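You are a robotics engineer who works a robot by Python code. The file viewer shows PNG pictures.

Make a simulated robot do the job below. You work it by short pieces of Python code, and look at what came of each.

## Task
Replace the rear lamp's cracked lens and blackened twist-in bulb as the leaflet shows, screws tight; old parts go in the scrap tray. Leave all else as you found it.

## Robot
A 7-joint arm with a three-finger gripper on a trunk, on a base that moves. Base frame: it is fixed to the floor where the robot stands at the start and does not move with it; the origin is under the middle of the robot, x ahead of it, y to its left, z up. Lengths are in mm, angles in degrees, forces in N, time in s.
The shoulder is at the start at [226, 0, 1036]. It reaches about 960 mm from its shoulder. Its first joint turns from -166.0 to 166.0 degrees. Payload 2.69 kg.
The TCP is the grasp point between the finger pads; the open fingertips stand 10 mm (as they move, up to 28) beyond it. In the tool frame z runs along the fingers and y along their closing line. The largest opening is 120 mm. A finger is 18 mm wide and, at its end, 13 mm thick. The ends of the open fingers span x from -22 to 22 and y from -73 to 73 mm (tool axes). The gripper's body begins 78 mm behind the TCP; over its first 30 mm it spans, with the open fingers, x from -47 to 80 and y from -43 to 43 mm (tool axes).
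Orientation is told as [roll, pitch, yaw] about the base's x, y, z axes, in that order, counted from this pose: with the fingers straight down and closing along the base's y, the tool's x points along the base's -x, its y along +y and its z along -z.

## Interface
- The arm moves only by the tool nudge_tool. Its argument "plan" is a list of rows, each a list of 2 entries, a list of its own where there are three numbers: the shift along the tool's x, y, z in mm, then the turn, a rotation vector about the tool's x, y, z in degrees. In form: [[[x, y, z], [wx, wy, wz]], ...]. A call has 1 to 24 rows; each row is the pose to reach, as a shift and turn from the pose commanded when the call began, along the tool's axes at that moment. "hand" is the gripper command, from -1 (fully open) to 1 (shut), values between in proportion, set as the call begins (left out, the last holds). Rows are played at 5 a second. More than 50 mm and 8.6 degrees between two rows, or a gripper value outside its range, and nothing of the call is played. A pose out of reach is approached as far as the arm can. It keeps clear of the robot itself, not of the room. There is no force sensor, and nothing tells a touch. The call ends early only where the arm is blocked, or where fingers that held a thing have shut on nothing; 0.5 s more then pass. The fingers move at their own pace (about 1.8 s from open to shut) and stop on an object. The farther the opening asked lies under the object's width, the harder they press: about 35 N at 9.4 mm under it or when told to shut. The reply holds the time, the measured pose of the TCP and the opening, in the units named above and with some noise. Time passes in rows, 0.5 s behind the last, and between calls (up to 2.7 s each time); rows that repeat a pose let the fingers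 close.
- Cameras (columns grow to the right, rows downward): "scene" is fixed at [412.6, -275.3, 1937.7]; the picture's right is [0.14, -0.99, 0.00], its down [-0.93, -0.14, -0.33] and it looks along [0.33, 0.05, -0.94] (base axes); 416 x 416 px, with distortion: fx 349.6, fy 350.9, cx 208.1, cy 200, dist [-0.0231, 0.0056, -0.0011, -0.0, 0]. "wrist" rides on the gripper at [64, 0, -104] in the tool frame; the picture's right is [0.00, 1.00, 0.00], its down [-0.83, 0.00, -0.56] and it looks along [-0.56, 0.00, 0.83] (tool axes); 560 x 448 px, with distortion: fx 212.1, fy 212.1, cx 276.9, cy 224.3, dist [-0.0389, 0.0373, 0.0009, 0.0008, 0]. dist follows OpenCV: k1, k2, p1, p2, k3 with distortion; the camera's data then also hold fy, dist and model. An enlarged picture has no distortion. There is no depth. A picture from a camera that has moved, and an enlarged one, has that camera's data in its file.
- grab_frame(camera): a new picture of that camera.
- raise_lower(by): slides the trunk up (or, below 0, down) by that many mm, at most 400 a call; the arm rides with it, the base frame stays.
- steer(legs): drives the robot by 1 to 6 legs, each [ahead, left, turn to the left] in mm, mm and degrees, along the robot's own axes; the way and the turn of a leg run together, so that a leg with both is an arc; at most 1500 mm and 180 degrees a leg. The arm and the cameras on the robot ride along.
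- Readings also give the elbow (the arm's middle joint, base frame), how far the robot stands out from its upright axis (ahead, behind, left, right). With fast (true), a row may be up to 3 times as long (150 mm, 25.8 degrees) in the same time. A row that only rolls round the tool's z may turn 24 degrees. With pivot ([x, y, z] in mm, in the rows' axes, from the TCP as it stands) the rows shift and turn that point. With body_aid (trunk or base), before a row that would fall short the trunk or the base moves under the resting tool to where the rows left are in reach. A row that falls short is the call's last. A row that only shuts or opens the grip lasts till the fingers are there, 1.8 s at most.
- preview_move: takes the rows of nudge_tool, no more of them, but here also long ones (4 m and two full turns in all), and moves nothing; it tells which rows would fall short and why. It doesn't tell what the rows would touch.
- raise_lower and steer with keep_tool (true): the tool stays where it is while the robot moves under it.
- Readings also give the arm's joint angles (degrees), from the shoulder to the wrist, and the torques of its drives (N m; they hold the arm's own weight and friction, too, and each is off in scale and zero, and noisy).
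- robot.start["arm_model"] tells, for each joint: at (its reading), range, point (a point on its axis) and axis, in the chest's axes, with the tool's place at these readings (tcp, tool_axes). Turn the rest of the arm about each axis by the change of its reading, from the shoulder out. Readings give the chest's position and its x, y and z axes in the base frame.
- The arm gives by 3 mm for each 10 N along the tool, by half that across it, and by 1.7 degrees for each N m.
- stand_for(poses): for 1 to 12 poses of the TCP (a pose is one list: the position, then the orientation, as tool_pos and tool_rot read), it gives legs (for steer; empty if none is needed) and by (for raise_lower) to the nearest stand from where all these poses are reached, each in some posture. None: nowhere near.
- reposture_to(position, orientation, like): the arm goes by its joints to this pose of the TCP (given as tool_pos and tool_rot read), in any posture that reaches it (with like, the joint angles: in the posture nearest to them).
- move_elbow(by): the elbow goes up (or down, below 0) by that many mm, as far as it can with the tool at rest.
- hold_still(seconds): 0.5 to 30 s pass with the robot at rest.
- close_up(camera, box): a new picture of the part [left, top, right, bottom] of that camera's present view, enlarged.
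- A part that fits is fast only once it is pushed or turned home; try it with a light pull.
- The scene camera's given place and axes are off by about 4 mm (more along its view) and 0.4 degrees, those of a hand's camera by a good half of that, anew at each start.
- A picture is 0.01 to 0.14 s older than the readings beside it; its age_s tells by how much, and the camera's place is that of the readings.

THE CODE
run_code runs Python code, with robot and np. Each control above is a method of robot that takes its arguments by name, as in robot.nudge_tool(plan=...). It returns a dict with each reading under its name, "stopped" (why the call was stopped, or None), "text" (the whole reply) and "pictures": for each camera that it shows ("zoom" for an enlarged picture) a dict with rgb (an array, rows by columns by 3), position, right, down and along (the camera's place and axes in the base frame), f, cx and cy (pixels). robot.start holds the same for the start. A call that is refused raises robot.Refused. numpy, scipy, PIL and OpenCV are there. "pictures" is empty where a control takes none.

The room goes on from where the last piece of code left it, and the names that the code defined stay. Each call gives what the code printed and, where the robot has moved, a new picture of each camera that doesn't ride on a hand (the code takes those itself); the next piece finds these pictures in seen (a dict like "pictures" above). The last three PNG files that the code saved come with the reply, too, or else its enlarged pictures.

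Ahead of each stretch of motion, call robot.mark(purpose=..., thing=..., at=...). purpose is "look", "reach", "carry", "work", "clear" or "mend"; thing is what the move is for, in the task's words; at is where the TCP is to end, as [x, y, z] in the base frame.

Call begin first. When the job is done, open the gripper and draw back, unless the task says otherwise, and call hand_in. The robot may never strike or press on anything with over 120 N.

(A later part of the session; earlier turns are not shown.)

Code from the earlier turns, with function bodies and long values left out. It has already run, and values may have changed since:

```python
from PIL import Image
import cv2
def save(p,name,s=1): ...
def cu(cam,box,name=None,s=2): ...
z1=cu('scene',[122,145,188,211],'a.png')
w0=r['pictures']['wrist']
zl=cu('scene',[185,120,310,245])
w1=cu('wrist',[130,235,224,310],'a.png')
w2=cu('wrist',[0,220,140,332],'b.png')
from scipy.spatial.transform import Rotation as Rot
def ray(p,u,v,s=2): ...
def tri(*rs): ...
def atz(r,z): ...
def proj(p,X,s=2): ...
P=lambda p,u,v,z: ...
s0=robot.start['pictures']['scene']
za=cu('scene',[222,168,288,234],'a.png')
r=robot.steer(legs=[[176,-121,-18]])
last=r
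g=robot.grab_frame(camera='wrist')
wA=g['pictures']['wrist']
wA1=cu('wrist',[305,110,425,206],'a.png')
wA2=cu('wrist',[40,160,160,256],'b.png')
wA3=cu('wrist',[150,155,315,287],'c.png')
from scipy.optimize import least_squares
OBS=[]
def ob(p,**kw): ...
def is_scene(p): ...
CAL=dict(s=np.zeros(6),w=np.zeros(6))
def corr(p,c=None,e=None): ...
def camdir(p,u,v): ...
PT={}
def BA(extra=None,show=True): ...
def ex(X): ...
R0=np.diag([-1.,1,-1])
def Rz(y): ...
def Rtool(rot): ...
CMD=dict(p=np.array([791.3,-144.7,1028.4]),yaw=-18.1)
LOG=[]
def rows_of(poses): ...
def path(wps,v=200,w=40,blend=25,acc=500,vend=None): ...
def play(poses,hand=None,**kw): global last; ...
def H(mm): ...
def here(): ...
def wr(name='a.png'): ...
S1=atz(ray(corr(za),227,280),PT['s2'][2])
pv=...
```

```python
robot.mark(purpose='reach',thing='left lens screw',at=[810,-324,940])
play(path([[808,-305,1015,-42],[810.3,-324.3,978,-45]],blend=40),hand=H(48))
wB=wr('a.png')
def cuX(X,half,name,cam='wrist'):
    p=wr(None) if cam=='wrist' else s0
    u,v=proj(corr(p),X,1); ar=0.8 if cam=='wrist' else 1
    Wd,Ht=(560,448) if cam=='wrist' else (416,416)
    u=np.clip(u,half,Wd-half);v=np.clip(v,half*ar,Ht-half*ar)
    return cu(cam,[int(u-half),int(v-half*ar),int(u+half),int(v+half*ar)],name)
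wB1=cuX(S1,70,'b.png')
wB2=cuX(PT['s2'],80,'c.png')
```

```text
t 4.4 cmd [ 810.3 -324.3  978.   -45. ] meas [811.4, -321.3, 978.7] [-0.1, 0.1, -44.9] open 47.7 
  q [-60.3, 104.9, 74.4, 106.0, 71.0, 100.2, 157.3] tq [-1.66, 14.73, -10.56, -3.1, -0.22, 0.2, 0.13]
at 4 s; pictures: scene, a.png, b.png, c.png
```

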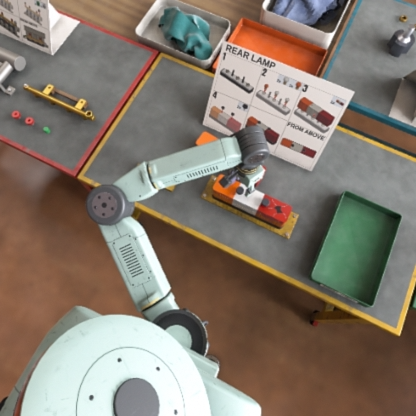

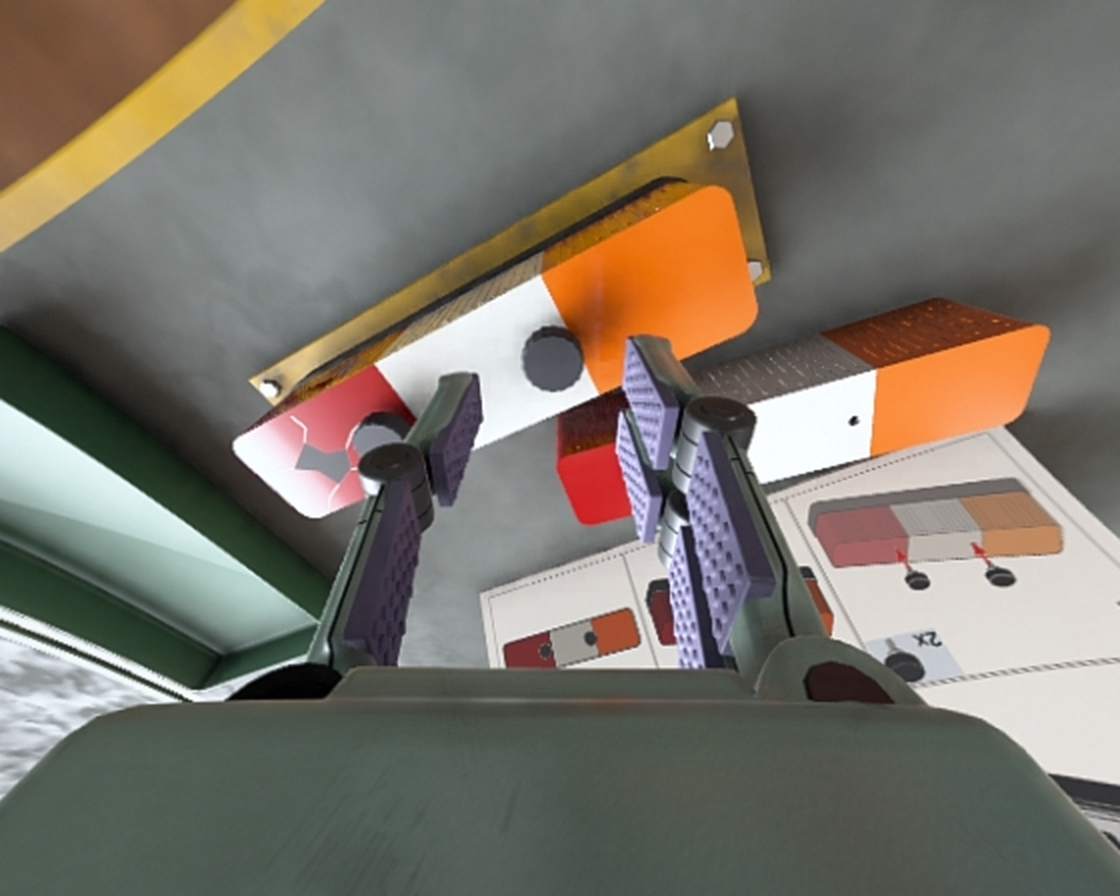

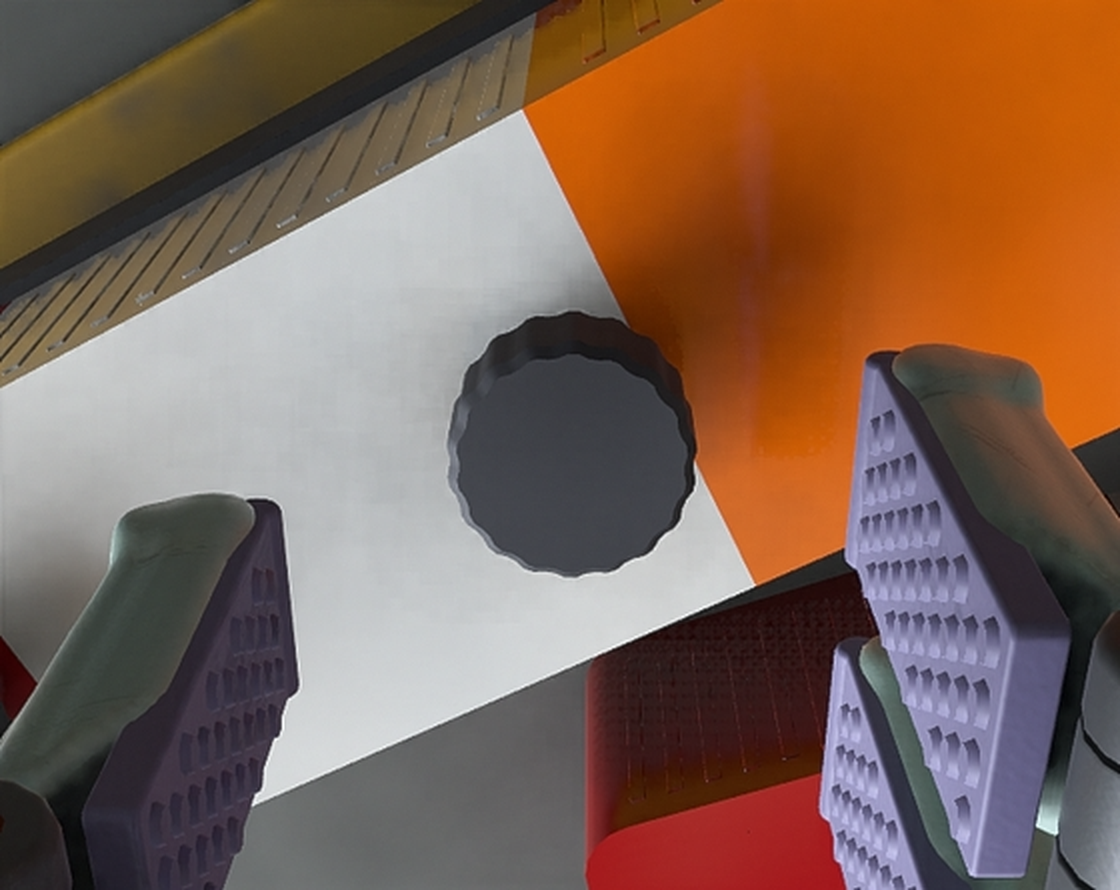

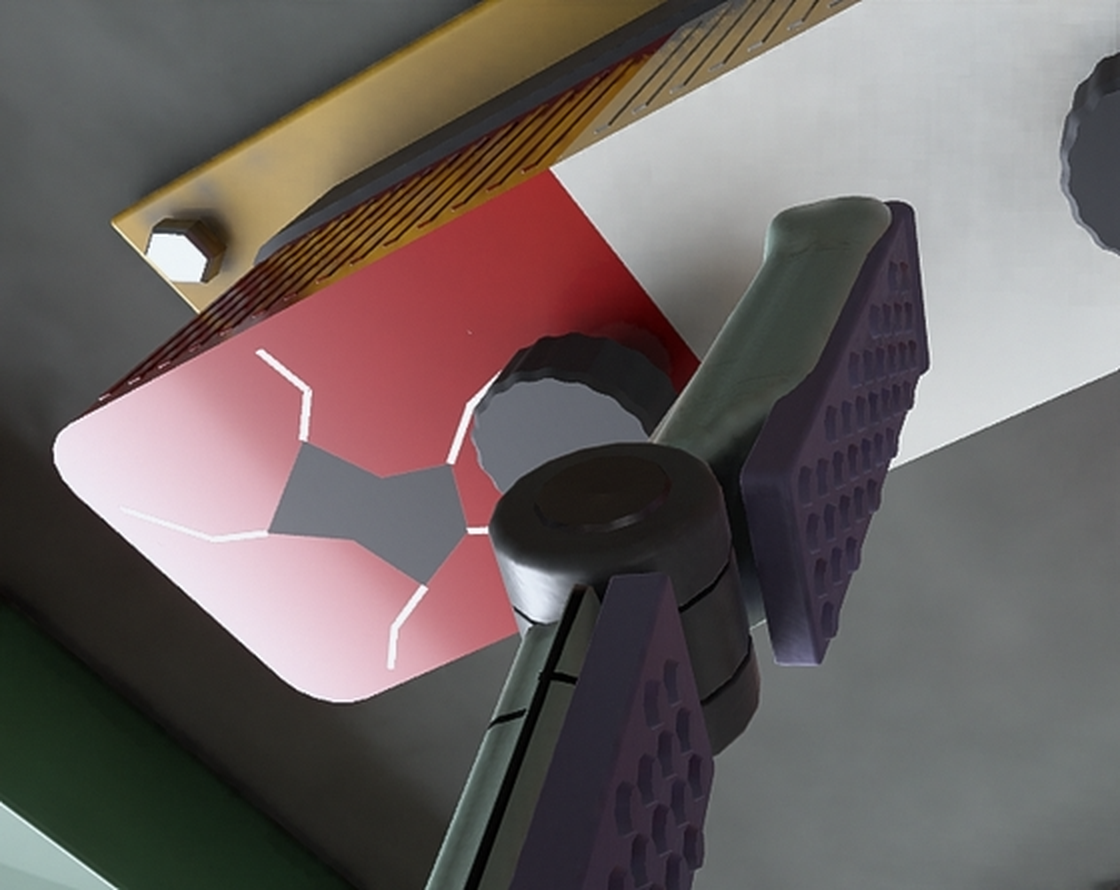

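```python
for p in (wB,wB1,wB2): print(p['position'],p['right']*100,p['along']*100)
ob(wB1,oc1=(523,109),of1=(756,586),s1=(574,464))
ob(wB2,oc2=(551,167),boltr=(177,257))
ob(zl,boltr=(677,758))
wB3=cuX(PT['nh1'],60,'a.png')
wB4=cuX(PT['boltn'],50,'b.png')
BA(ex)
```

```text
[ 766.2 -280.  1081.7] [70.41 71.01 -0.12] [ 39.51 -39.32 -83.02]
[ 766.2 -280.  1081.7] [70.41 71.01 -0.12] [ 39.51 -39.32 -83.02]
[ 766.2 -280.  1081.7] [70.41 71.01 -0.12] [ 39.51 -39.32 -83.02]
bh1 [852.18 -40.92 834.53] [1.83 1.43 2.77]
bh2 [838.01 -83.7  834.53] [1.78 1.38 2.77]
boltf [ 876.67 -235.23  831.85] [1.89 1.4  2.92]
boltn [ 811.9  -213.41  832.36] [1.71 1.3  2.86]
boltr [ 717.97 -496.41  834.18] [1.49 1.62 3.1 ]
nb [867.53   6.54 850.27] [1.88 1.49 2.75]
nb2 [ 908.79 -296.92  821.06] [2.01 1.5  3.  ]
nc1 [ 943.79 -221.97  878.7 ] [2.08 1.47 2.89]
nc2 [ 908.36 -296.19  878.65] [1.97 1.45 2.9 ]
nf1 [ 996.52 -247.3   878.71] [2.29 1.57 2.9 ]
nf2 [ 960.28 -321.62  878.72] [2.14 1.55 2.9 ]
nh1 [ 966.06 -243.16  878.71] [2.15 1.51 2.89]
nh2 [ 928.61 -320.73  878.69] [2.04 1.5  2.9 ]
ob2 [ 760.65 -385.78  850.12] [1.54 1.43 2.99]
oc1 [ 786.28 -307.19  908.47] [1.59 1.22 2.8 ]
oc2 [ 760.33 -385.26  908.46] [1.51 1.31 2.8 ]
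of1 [ 841.67 -325.66  908.29] [2.07 1.47 3.8 ]
of2 [ 815.58 -403.67  908.48] [1.69 1.42 2.8 ]
s1 [ 811.22 -324.94  925.16] [1.77 1.4  3.45]
s2 [ 783.26 -406.19  927.05] [1.58 1.45 2.78]
cal {'s': array([ 0.53, -0.77,  2.86, -0.13,  0.37, -0.02]), 'w': array([ 0.94, -0.8 , -2.19, -0.01, -0.28,  0.14])} [1.25 1.38 2.43 0.12 0.09 0.1 ] rms 0.4733318610895381 pose rms [0.05 0.06 0.07 0.01 0.02 0.01]
worst [('nc2', (324, 314), np.float64(2.1)), ('boltf', (189, 389), np.float64(1.1)), ('nc1', (185, 230), np.float64(1.1)), ('nb2', (316, 356), np.float64(1.0))]
at 4 s; pictures: a.png, b.png
```

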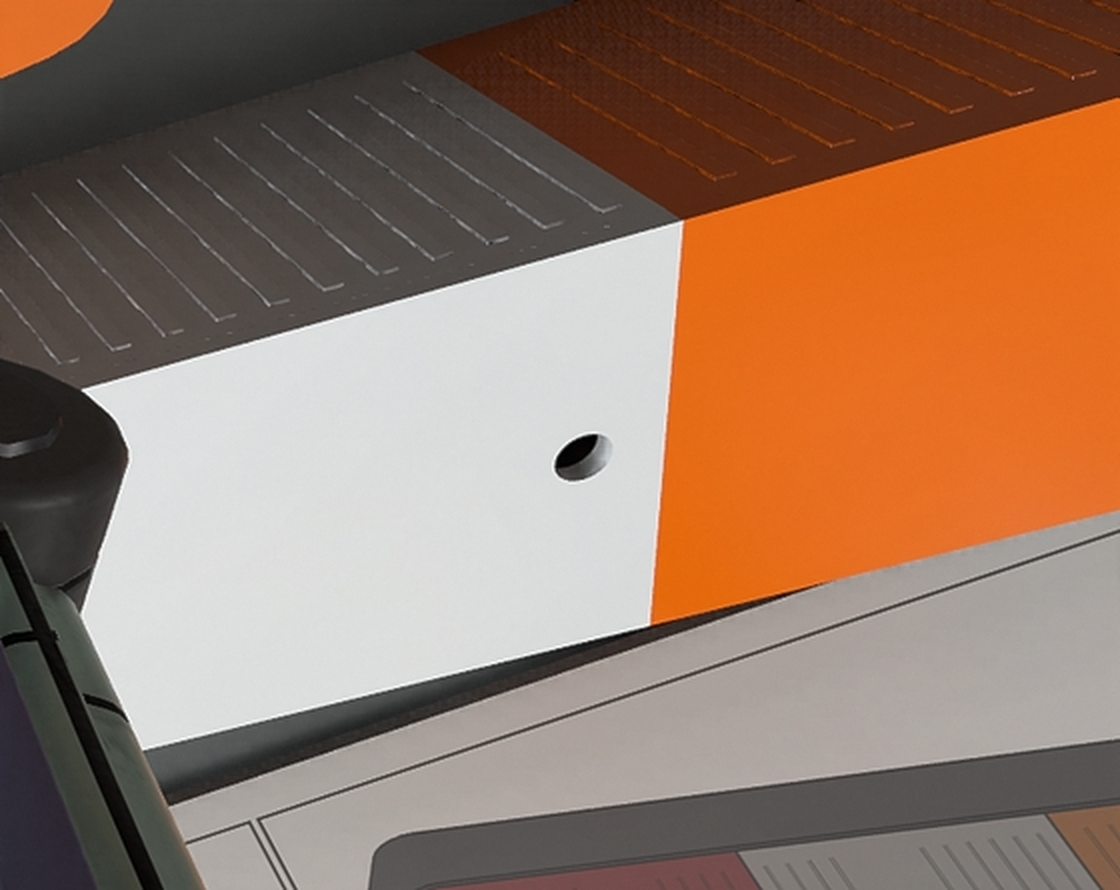

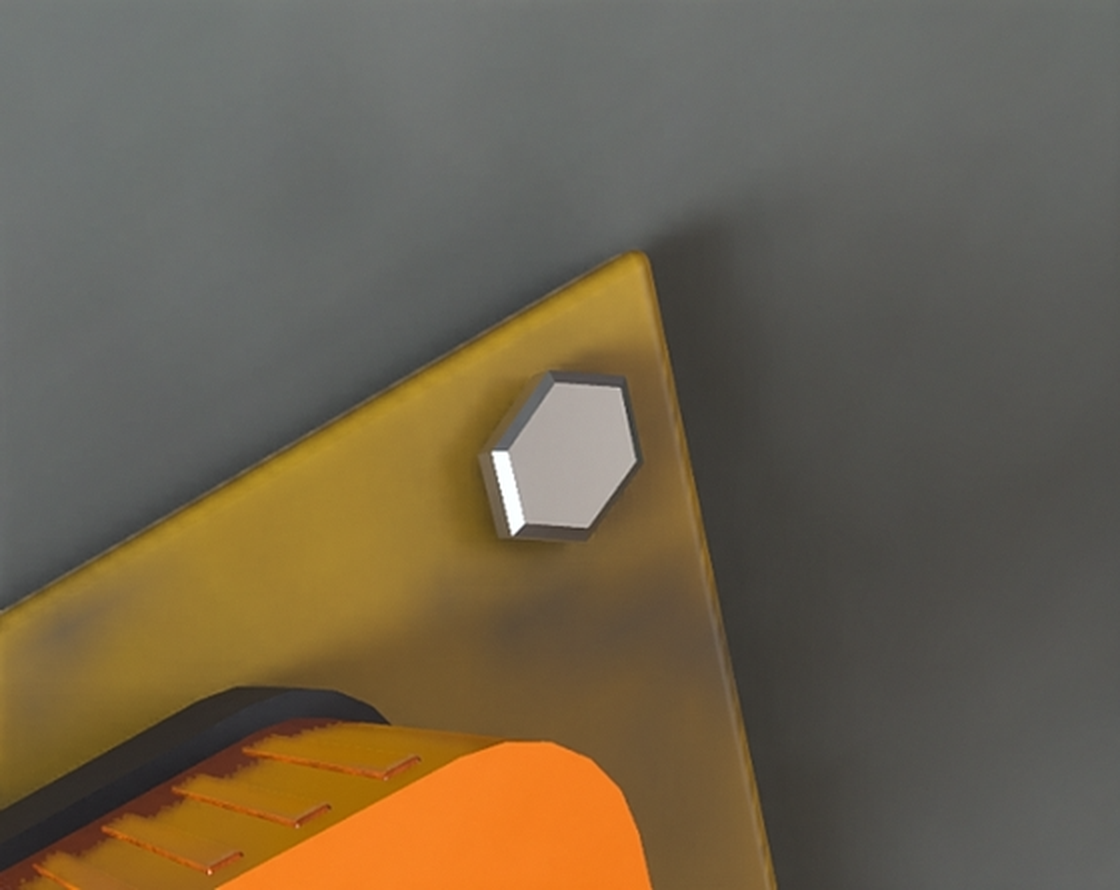

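```python
ob(wB3,nh1=(583,457),nc1=(683,220),nf1=(651,625))
ob(wB4,boltn=(571,455))
def ex(X):
    r=[(X['bh1'][2]-X['bh2'][2])/.1,(X['s1'][2]-X['s2'][2])/.3,(X['boltn'][2]-X['boltr'][2])/.2,(X['boltn'][2]-X['boltf'][2])/.2]
    for k in ('nh2','nc1','nc2','nf1','nf2'): r.append((X[k][2]-X['nh1'][2])/.15)
    for k in ('oc2','of2','of1'): r.append((X[k][2]-X['oc1'][2])/.15)
    return r
BA(ex)
th=np.arcsin(0.5567)
MR=np.array([[0.005,1,-0.0007],[-0.8308,0.0038,-0.5567],[-0.5567,0.0034,0.8308]]).T
U,_,Vt=np.linalg.svd(MR);MR=U@Vt
MP=np.array([64.,0,-104])
def toolcam(p):
    q=dict(p);q['position']=MP.copy();q['right'],q['down'],q['along']=MR.T
    return corr(q)
def toolpose(p):
    q=corr(p,np.zeros(6));R=np.stack([q['right'],q['down'],q['along']],1)@MR.T
    return q['position']-R@MP,R
def aty(r,y): o,d=r; return o+d*(y-o[1])/d[1]
def atx(r,x): o,d=r; return o+d*(x-o[0])/d[0]
tc=toolcam(wB1);print(tc['position'])
for uv in((283,505),(298,688)): print(aty(ray(tc,*uv),-23.85))
for uv in((866,356),(846,555),(836,645),(820,810),(1013,637),(973,876)): print(aty(ray(tc,*uv),23.85))
for p in (w0,wA,wB):
    t,R=toolpose(p);print(t,Rot.from_matrix(R@R0).as_euler('xyz',degrees=True))
print('screw in tool',R.T@(PT['s1']-t))
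print('dia',np.linalg.norm(atz(ray(corr(wB1),448,455),925)-atz(ray(corr(wB1),697,455),925)))
```

```text
bh1 [852.68 -40.79 834.82] [1.79 1.41 2.71]
bh2 [838.48 -83.57 834.82] [1.74 1.36 2.72]
boltf [ 876.99 -234.88  832.46] [1.83 1.36 2.77]
boltn [ 812.54 -213.24  832.55] [1.65 1.24 2.76]
boltr [ 718.25 -497.54  832.62] [1.44 1.44 2.77]
nb [868.01   6.66 850.59] [1.84 1.47 2.7 ]
nb2 [ 909.38 -296.9   821.26] [1.94 1.48 2.85]
nc1 [ 944.49 -222.18  878.92] [1.99 1.43 2.74]
nc2 [ 908.83 -296.13  878.92] [1.9  1.42 2.75]
nf1 [ 997.15 -247.36  878.98] [2.17 1.52 2.75]
nf2 [ 960.85 -321.66  878.99] [2.06 1.52 2.75]
nh1 [ 966.67 -243.07  878.97] [2.06 1.47 2.74]
nh2 [ 929.12 -320.72  878.95] [1.96 1.47 2.75]
ob2 [ 761.11 -385.92  849.82] [1.5  1.4  2.86]
oc1 [ 786.56 -307.18  908.4 ] [1.55 1.21 2.69]
oc2 [ 760.66 -385.22  908.38] [1.47 1.28 2.69]
of1 [ 841.82 -325.58  908.39] [1.72 1.3  2.7 ]
of2 [ 815.97 -403.79  908.41] [1.64 1.4  2.69]
s1 [ 810.91 -324.41  926.83] [1.62 1.26 2.69]
s2 [ 783.59 -406.37  926.86] [1.54 1.42 2.67]
cal {'s': array([-0.93, -0.57,  1.3 , -0.1 ,  0.43,  0.  ]), 'w': array([ 0.95, -0.94, -2.1 , -0.1 , -0.24,  0.14])} [1.22 1.38 2.4  0.1  0.08 0.09] rms 0.5189871589848127 pose rms [0.07 0.08 0.15 0.02 0.03 0.02]
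worst [('nc2', (324, 314), np.float64(2.1)), ('nh1', (511, 818), np.float64(1.3)), ('boltf', (622, 374), np.float64(1.3)), ('boltr', (677, 758), np.float64(1.3))]
[  65.95    0.94 -105.22]
[  8.11 -23.85  24.93]
[ -8.5  -23.85  22.97]
[21.03 23.85 24.76]
[ 3.6  23.85 24.84]
[-5.41 23.85 25.36]
[-23.    23.85  25.15]
[ 23.97  23.85 -27.51]
[  8.27  23.85 -27.44]
[ 608.4  199.8 1027.8] [0. 0. 0.]
[ 791.92 -146.4  1027.66] [ -0.04   0.04 -18.16]
[ 811.35 -325.5   977.76] [ -0.11  -0.05 -45.05]
screw in tool [ 1.12  0.56 50.93]
dia 24.942207852647332
at 4 s; pictures: none, as the robot has not moved
```

```python
CMD['p']=np.array([811.2,-325.65,977.6]);CMD['yaw']=-45.05
S1=np.array([810.7,-324.1,926.8])
robot.mark(purpose='reach',thing='left lens screw',at=[810.7,-324.1,938.5])
play(path([[810.7,-324.1,938.5,-50]],v=120,acc=300))
wC0=cu('wrist',[207,140,347,252],'a.png')
play([here()],hand=H(15))
wC=cu('wrist',[207,140,347,252],'b.png')
def tp(p):
    t,R=toolpose(p);print('camTCP',t,Rot.from_matrix(R@R0).as_euler('xyz',degrees=True))
tp(wC0);tp(wC)
```

```text
t 5.6 cmd [ 810.7 -324.1  938.5  -50. ] meas [810.8, -321.1, 938.0] [0.0, 0.1, -49.9] open 47.7 
  q [-60.8, 101.5, 77.4, 108.7, 74.8, 98.0, 161.6] tq [-1.05, 14.74, -10.45, -3.15, -0.22, 0.29, 0.08]  
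t 6.5 cmd [ 810.7 -324.1  938.5  -50. ] meas [810.4, -321.5, 937.8] [-0.2, 0.1, -50.1] open 23.9 
  q [-60.8, 101.5, 77.4, 108.8, 74.7, 98.0, 161.6] tq [-2.19, 15.46, -10.69, -3.47, 0.25, 0.26, 0.12]  
camTCP [ 812.12 -323.25  938.21] [ -0.21   0.18 -50.03]
camTCP [ 811.62 -323.59  938.09] [ -0.25   0.19 -50.05]
at 7 s; pictures: scene, a.png, b.png
```

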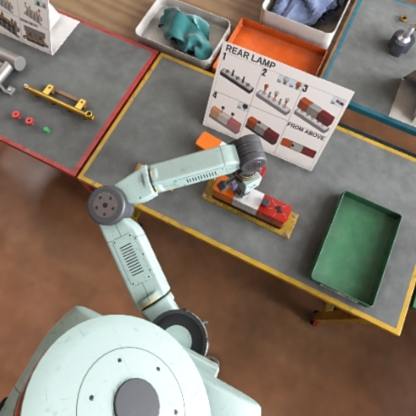

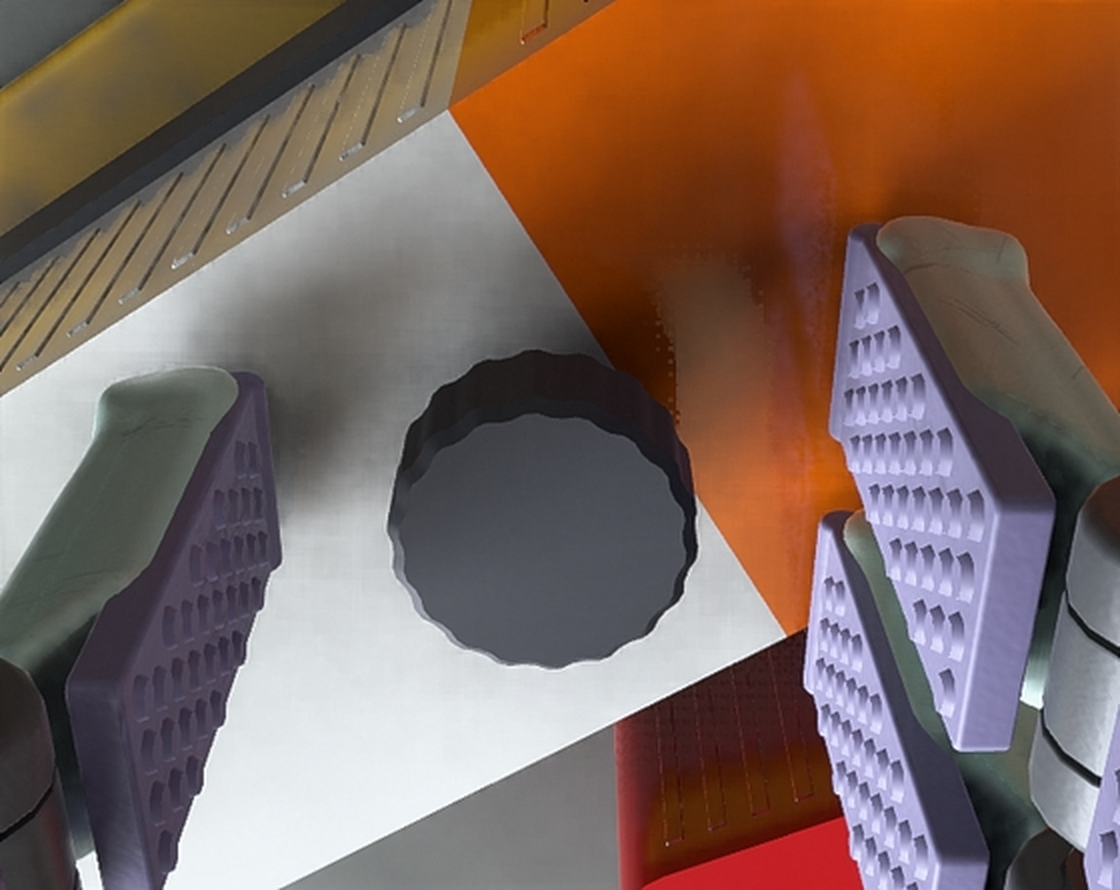

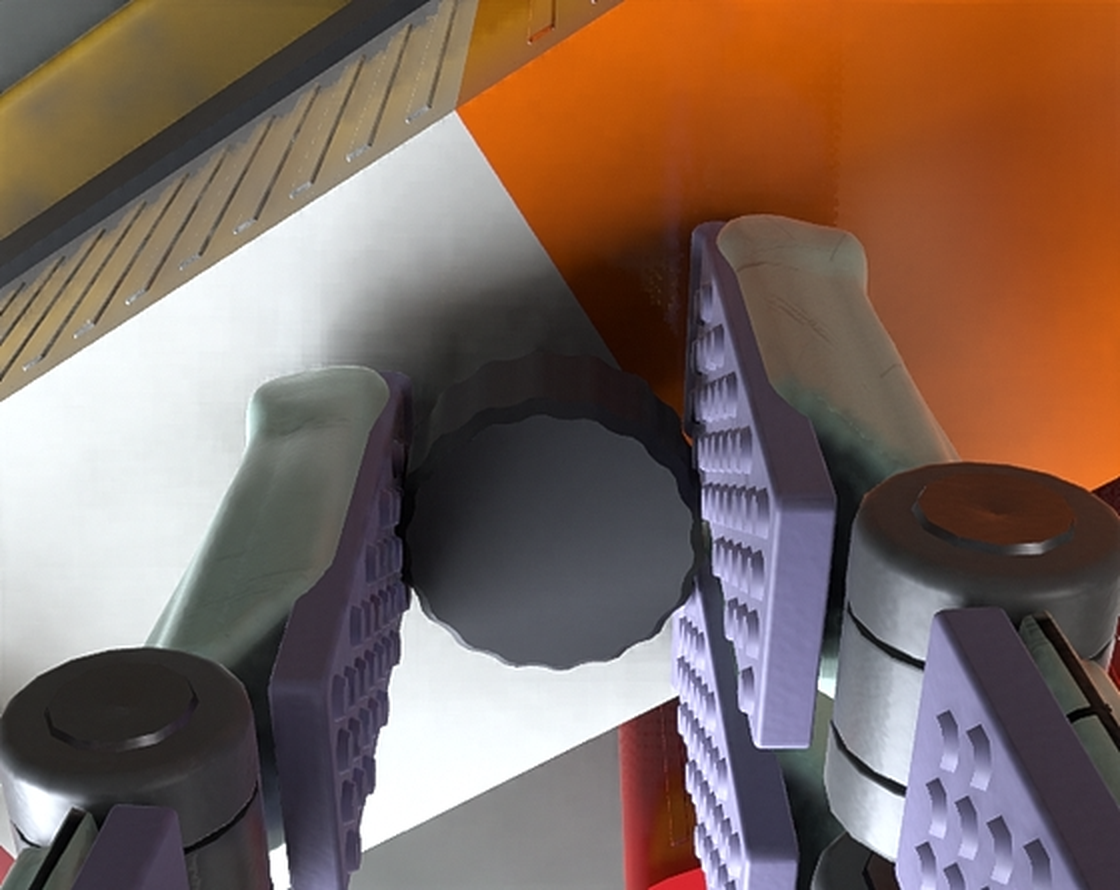

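```python
def roll(yaw,dz=0,step=22,hand=None,xy=None):
    a=here();b=a.copy();b[3]=yaw;b[2]+=dz
    if xy is not None: b[:2]=xy
    n=int(np.ceil(abs(yaw-a[3])/step+0.8))
    w=np.ones(n); 
    if n>2: w[0]=w[-1]=0.6
    s=np.cumsum(w)/w.sum()
    return play([a+(b-a)*t for t in s],hand=hand)
robot.mark(purpose='work',thing='left lens screw',at=[810.7,-324.1,939.5])
try:
    roll(115,dz=1.0)
except robot.Refused as e:
    print('refused',e)
wD=cu('wrist',[187,120,367,264],'a.png');tp(wD)
wD0=wr('b.png')
```

```text
t 9.1 cmd [ 810.7 -324.1  939.5  115. ] meas [809.7, -321.8, 938.1] [-0.1, -0.2, 115.0] open 23.9 
  q [-62.4, 110.3, 83.2, 109.0, 68.7, 89.8, -0.8] tq [0.25, 16.07, -12.63, -4.81, -0.18, -0.51, 0.11]  
camTCP [ 810.92 -321.31  939.43] [ -0.2   -0.2  115.01]
at 9 s; pictures: scene, a.png, b.png
```

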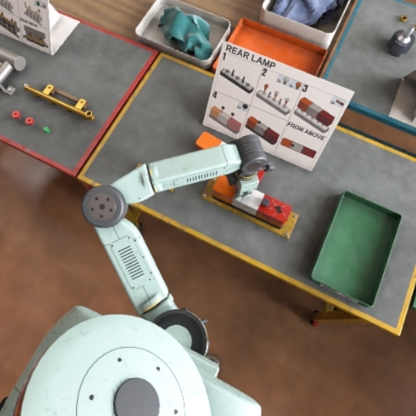

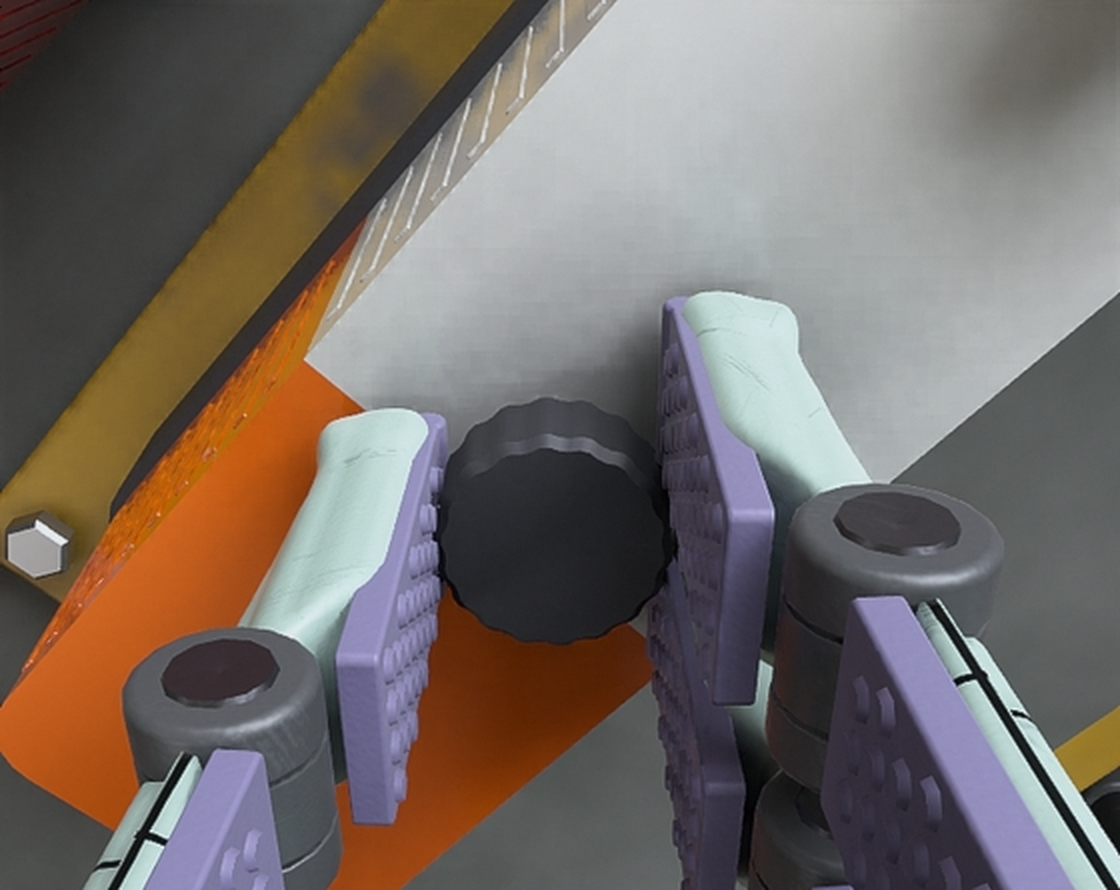

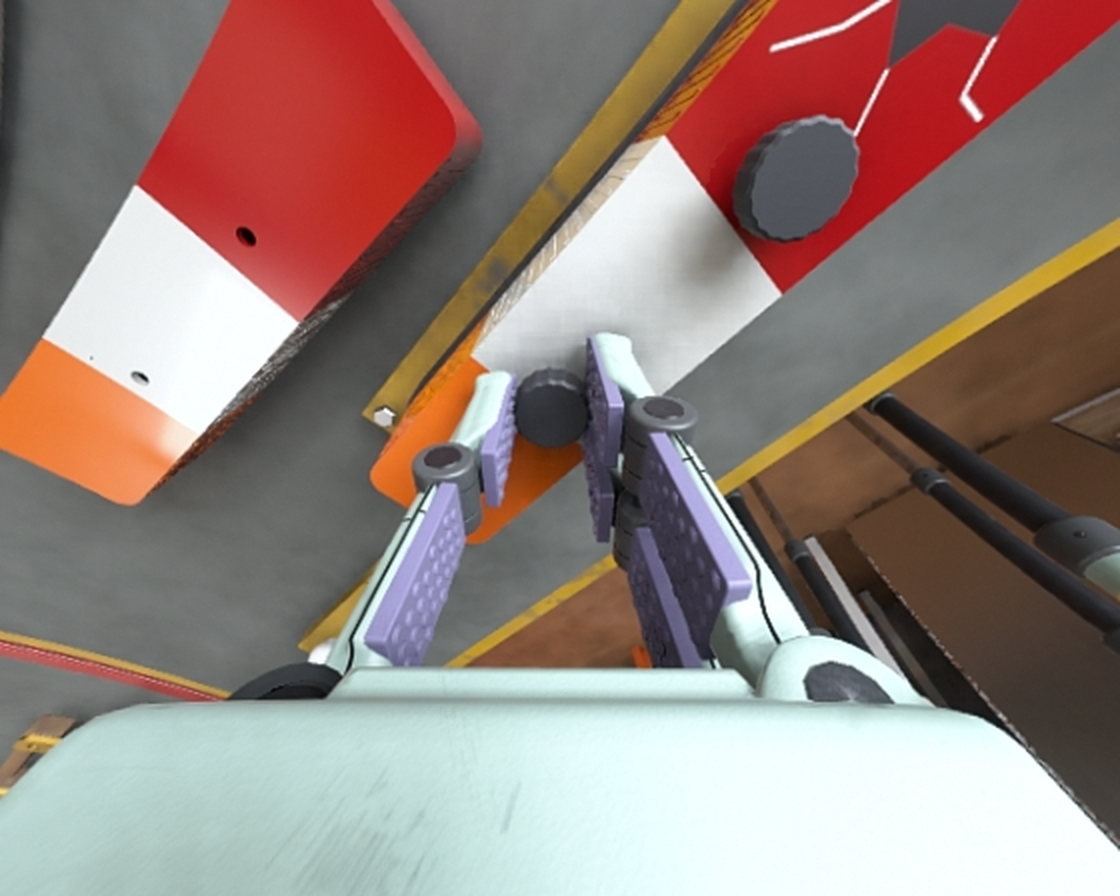

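```python
wD1=cu('wrist',[310,45,450,157],'a.png')
wD2=cu('wrist',[10,85,190,229],'b.png')
def overlay(p,name,pts=None):
    im=cv2.resize(np.asarray(p['rgb']).astype(np.uint8),None,fx=2,fy=2,interpolation=cv2.INTER_CUBIC)
    for k,X in (pts or PT).items():
        u,v=proj(corr(p),X)
        if 0<u<im.shape[1] and 0<v<im.shape[0]:
            cv2.drawMarker(im,(int(round(u)),int(round(v))),(0,255,0),cv2.MARKER_CROSS,10,1);print(k,round(u),round(v))
    Image.fromarray(im).save(name)
```

```text
at 9 s; pictures: a.png, b.png
```

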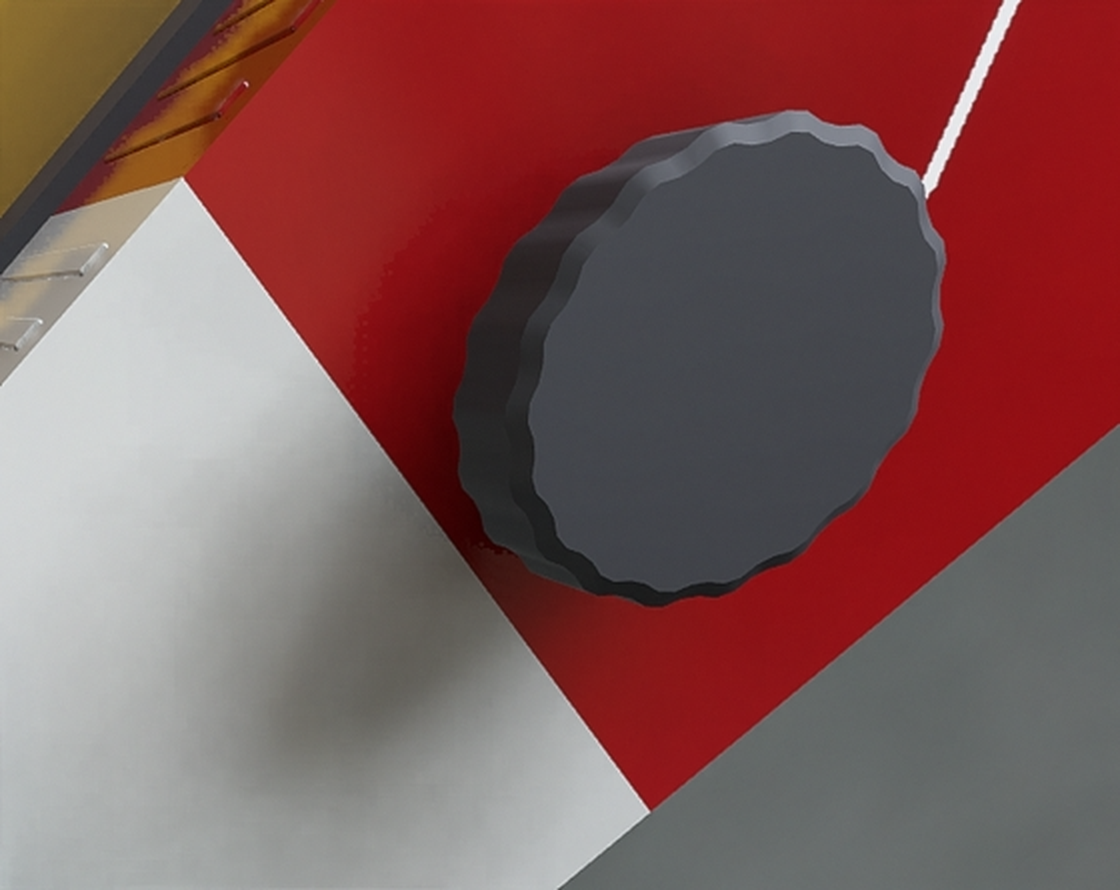

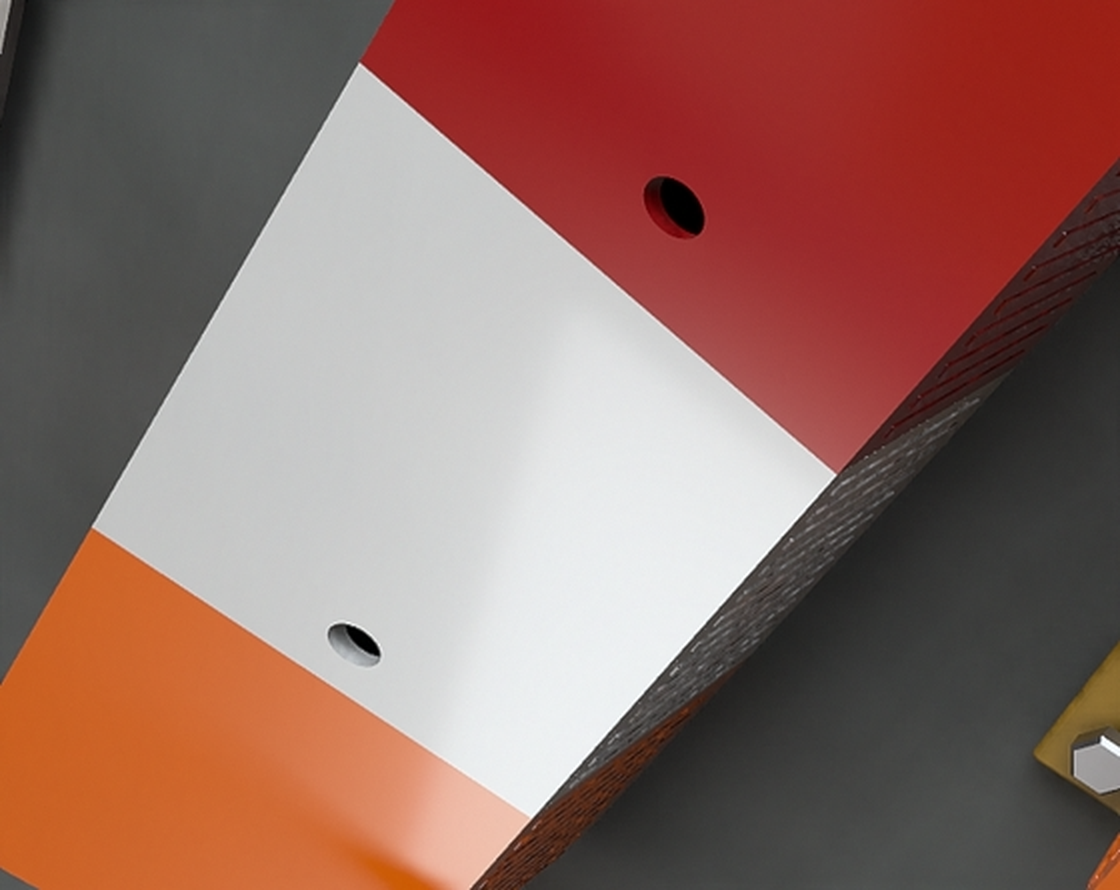

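```python
def circ(p,uvs,z,c=None):
    q=c or corr(p)
    X=np.array([atz(ray(q,u,v),z)[:2] for u,v in uvs])
    s=np.linalg.lstsq(np.c_[2*X,np.ones(len(X))],(X**2).sum(1),rcond=None)[0]
    r=np.sqrt(s[2]+s[0]**2+s[1]**2)
    return np.r_[s[:2],z],r,np.std(np.linalg.norm(X-s[:2],axis=1))
c=circ(wD1,[(793,133),(863,147),(913,192),(935,258),(932,335),(863,490),(800,548),(730,582),(660,591),(597,575),(553,533),(531,470),(529,400),(550,320),(590,245),(650,188),(720,148)],926.8);print(c)
ob(wD1,of2=(185,177),oc2=(651,812),s2=tuple(proj(corr(wD1),c[0])))
ob(wD2,nf2=(360,63),nc2=(836,475),nf1=(93,527),nc1=(530,818),nh2=(674,207),nh1=(354.5,644))
ob(wD,of1=(304,360),boltf=(33,550))
ob(wC0,oc1=(449,108),of1=(786,638))
BA(ex)
```

```text
(array([ 783.44, -402.83,  926.8 ]), np.float64(11.656651115553977), np.float64(0.11236529627234644))
bh1 [851.03 -39.14 836.22] [0.41 0.38 2.22]
bh2 [837.01 -81.9  836.22] [0.4  0.37 2.22]
boltf [ 876.12 -232.45  834.3 ] [0.3  0.3  2.24]
boltn [ 811.45 -211.24  834.34] [0.26 0.25 2.23]
boltr [ 718.52 -494.93  834.39] [0.4  0.56 2.25]
nb [866.19   8.29 851.9 ] [0.45 0.4  2.22]
nb2 [ 908.28 -294.29  822.99] [0.49 0.51 2.29]
nc1 [ 943.23 -219.71  880.35] [0.33 0.31 2.23]
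nc2 [ 907.79 -293.59  880.38] [0.3  0.28 2.23]
nf1 [ 995.32 -244.63  880.43] [0.42 0.34 2.24]
nf2 [ 959.74 -318.67  880.5 ] [0.37 0.3  2.24]
nh1 [ 965.26 -240.48  880.43] [0.36 0.31 2.23]
nh2 [ 928.17 -318.01  880.42] [0.32 0.28 2.24]
ob2 [ 760.91 -383.71  851.42] [0.3  0.66 2.35]
oc1 [ 786.05 -305.05  909.91] [0.21 0.21 2.21]
oc2 [ 760.43 -383.2   909.83] [0.25 0.28 2.21]
of1 [ 841.07 -323.16  909.99] [0.23 0.22 2.21]
of2 [ 815.55 -401.26  909.9 ] [0.25 0.29 2.22]
s1 [ 810.56 -322.41  927.61] [0.26 0.26 2.23]
s2 [ 783.84 -404.64  927.64] [0.26 0.3  2.21]
cal {'s': array([-0.15, -0.96,  2.85, -0.12,  0.3 , -0.19]), 'w': array([ 1.51, -1.48, -3.46,  0.01, -0.16, -0.03])} [0.24 1.23 1.83 0.06 0.05 0.06] rms 0.65937462849558 pose rms [0.37 0.2  0.18 0.04 0.05 0.02]
worst [('boltf', (622, 374), np.float64(2.2)), ('nc2', (324, 314), np.float64(2.0)), ('boltf', (33, 550), np.float64(2.0)), ('s2', (225, 597), np.float64(2.0))]
at 9 s; pictures: none, as the robot has not moved
```

```python
CMD['p']+=np.array([0.3,1.65,0])
S1=PT['s1'].copy();S2=PT['s2'].copy()
print(atx(ray(toolcam(wC),551,541),1.2),atx(ray(toolcam(wD),556,545),1.2))
roll(278,dz=1.5,xy=S1[:2])
wE=cu('wrist',[207,140,347,252],'a.png');tp(wE)
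sE=cu('scene',[207,155,273,221],'b.png')
```

```text
[ 1.2   0.81 11.31] [ 1.2   1.08 11.33]
t 11.3 cmd [ 810.56 -322.41  941.    278.  ] meas [810.1, -322.4, 939.7] [-0.1, 0.1, -81.8] open 23.9 
  q [-62.7, 113.4, 85.3, 108.9, 66.3, 86.8, -162.9] tq [-1.21, 16.51, -13.26, -6.08, -0.04, 0.02, 0.11]  
camTCP [ 810.5  -323.64  938.88] [ -0.18   0.19 -81.76]
at 11 s; pictures: scene, a.png, b.png
```

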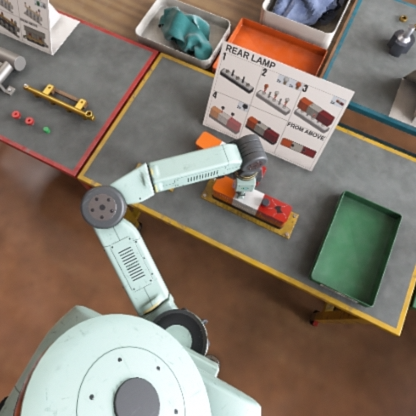

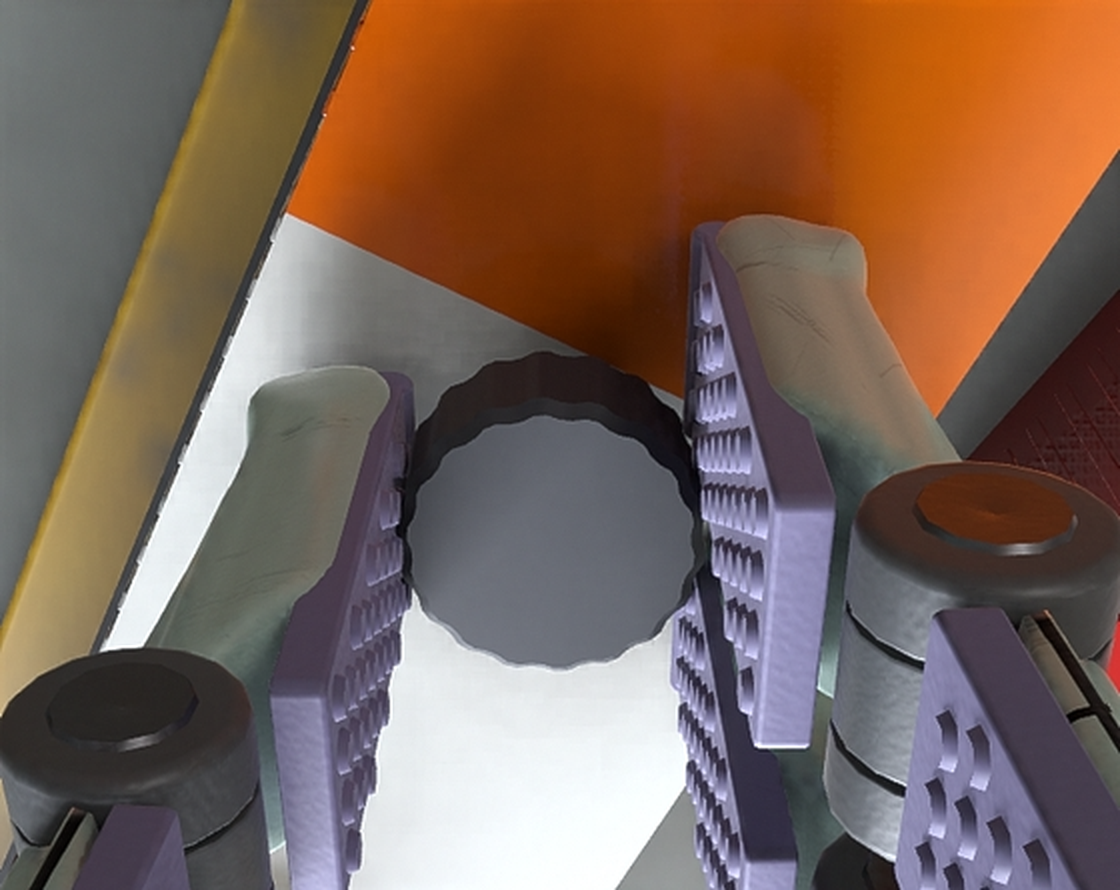

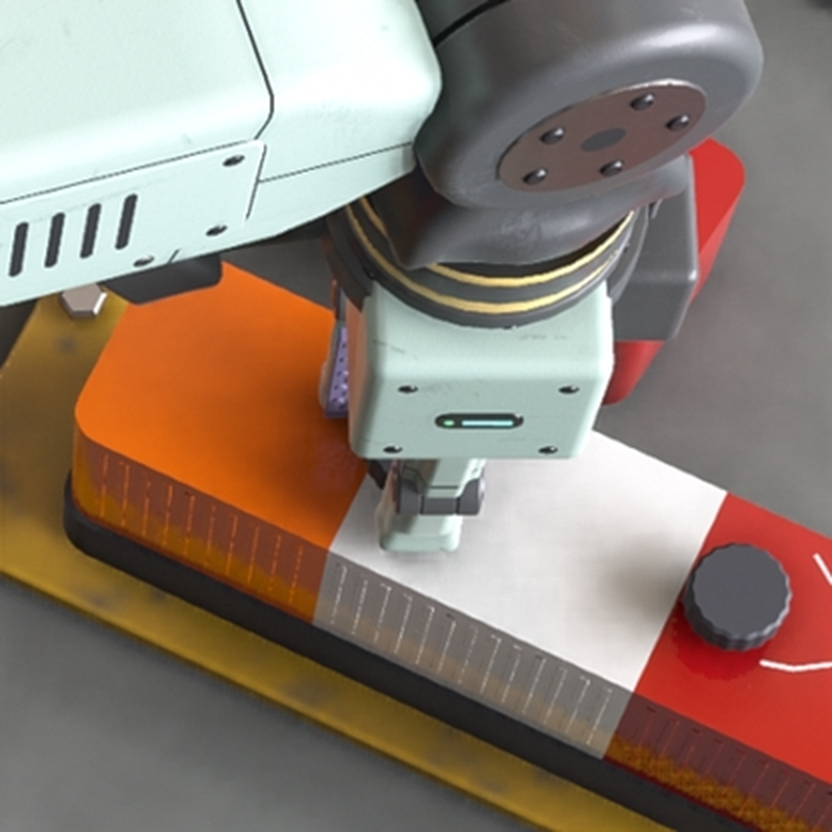

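```python
def pnp(lst,sr=0.15,show=True):
    p0=lst[0][0]
    D=[(p,camdir(p,u,v),PT[k] if isinstance(k,str) else k) for p,k,u,v in lst]
    def f(e):
        q=corr(p0,None,e);res=[]
        for p,d,X in D:
            Y=X-q['position'];Y=np.array([Y@q['right'],Y@q['down'],Y@q['along']])
            res+=list((Y[:2]/Y[2]-d[:2]/d[2])*min(p['f'],1300)*2/1.5)
        return np.r_[res,e[:3]/1.5,e[3:]/sr]
    s=least_squares(f,np.zeros(6))
    t,R=toolpose(corr(p0,s.x))
    g=t+R@np.array([1.2,0.6,0])
    if show: print('PnP grip centre',g,Rot.from_matrix(R@R0).as_euler('xyz',degrees=True),'at tip',g+R[:,2]*20,'res',s.fun[:-6])
    return s.x
def mosaic(names,name='m.png',half=47):
    p=wr(None);out={};tiles=[]
    for k in names:
        u,v=proj(corr(p),PT[k],1)
        if not(8<u<552 and 8<v<330) or (PT[k]-p['position'])@p['along']<0: continue
        u0=np.clip(u,half,560-half);v0=np.clip(v,half*.8,448-half*.8)
        z=cu('wrist',[int(u0-half),int(v0-half*.8),int(u0+half),int(v0+half*.8)])
        U,V=proj(corr(z),PT[k],1)
        im=np.asarray(z['rgb']).astype(np.uint8)
        if k[1]=='h':
            gch=im.astype(float);pa=cv2.getRectSubPix(im,(90,90),(float(round(U))+.5,float(round(V))+.5)).astype(float)
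            bg=np.median(pa.reshape(-1,3),0);m=(np.linalg.norm(pa-bg,axis=2)>0.13*np.linalg.norm(bg)).astype(np.uint8)
            cs=[c for c in cv2.findContours(m,cv2.RETR_EXTERNAL,cv2.CHAIN_APPROX_NONE)[0] if len(c)>15]
            if not cs: continue
            c=min(cs,key=lambda c:np.linalg.norm(c.mean((0,1))-44.5));e=cv2.fitEllipse(cv2.convexHull(c))
            x,y=e[0][0]-44+round(U),e[0][1]-44+round(V)
        else:
            c=np.array([[[U,V]]],np.float32)
            try:
                for w in (22,12): c=cv2.cornerSubPix(im[:,:,2].copy(),c,(w,w),(2,2),(3,50,0.01))
            except Exception: continue
            x,y=c[0,0]
        out[k]=(z,k,(x+.5)*2-.5,(y+.5)*2-.5)
        t=cv2.resize(cv2.getRectSubPix(im,(75,75),(float(x),float(y))),None,fx=3,fy=3,interpolation=cv2.INTER_CUBIC)
        cv2.drawMarker(t,(112,112),(0,255,0),cv2.MARKER_CROSS,12,1);cv2.putText(t,k,(4,18),0,.6,(0,255,255),2);tiles.append(t)
    if tiles:
        while len(tiles)%4: tiles.append(np.zeros_like(tiles[0]))
        Image.fromarray(np.vstack([np.hstack(tiles[i:i+4]) for i in range(0,len(tiles),4)])).save(name)
    return out
m=mosaic(['oc1','oc2','of1','of2','nc1','nc2','nf1','nf2','nh2'])
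wr('a.png');
```

```text
at 11 s; pictures: m.png, a.png
```

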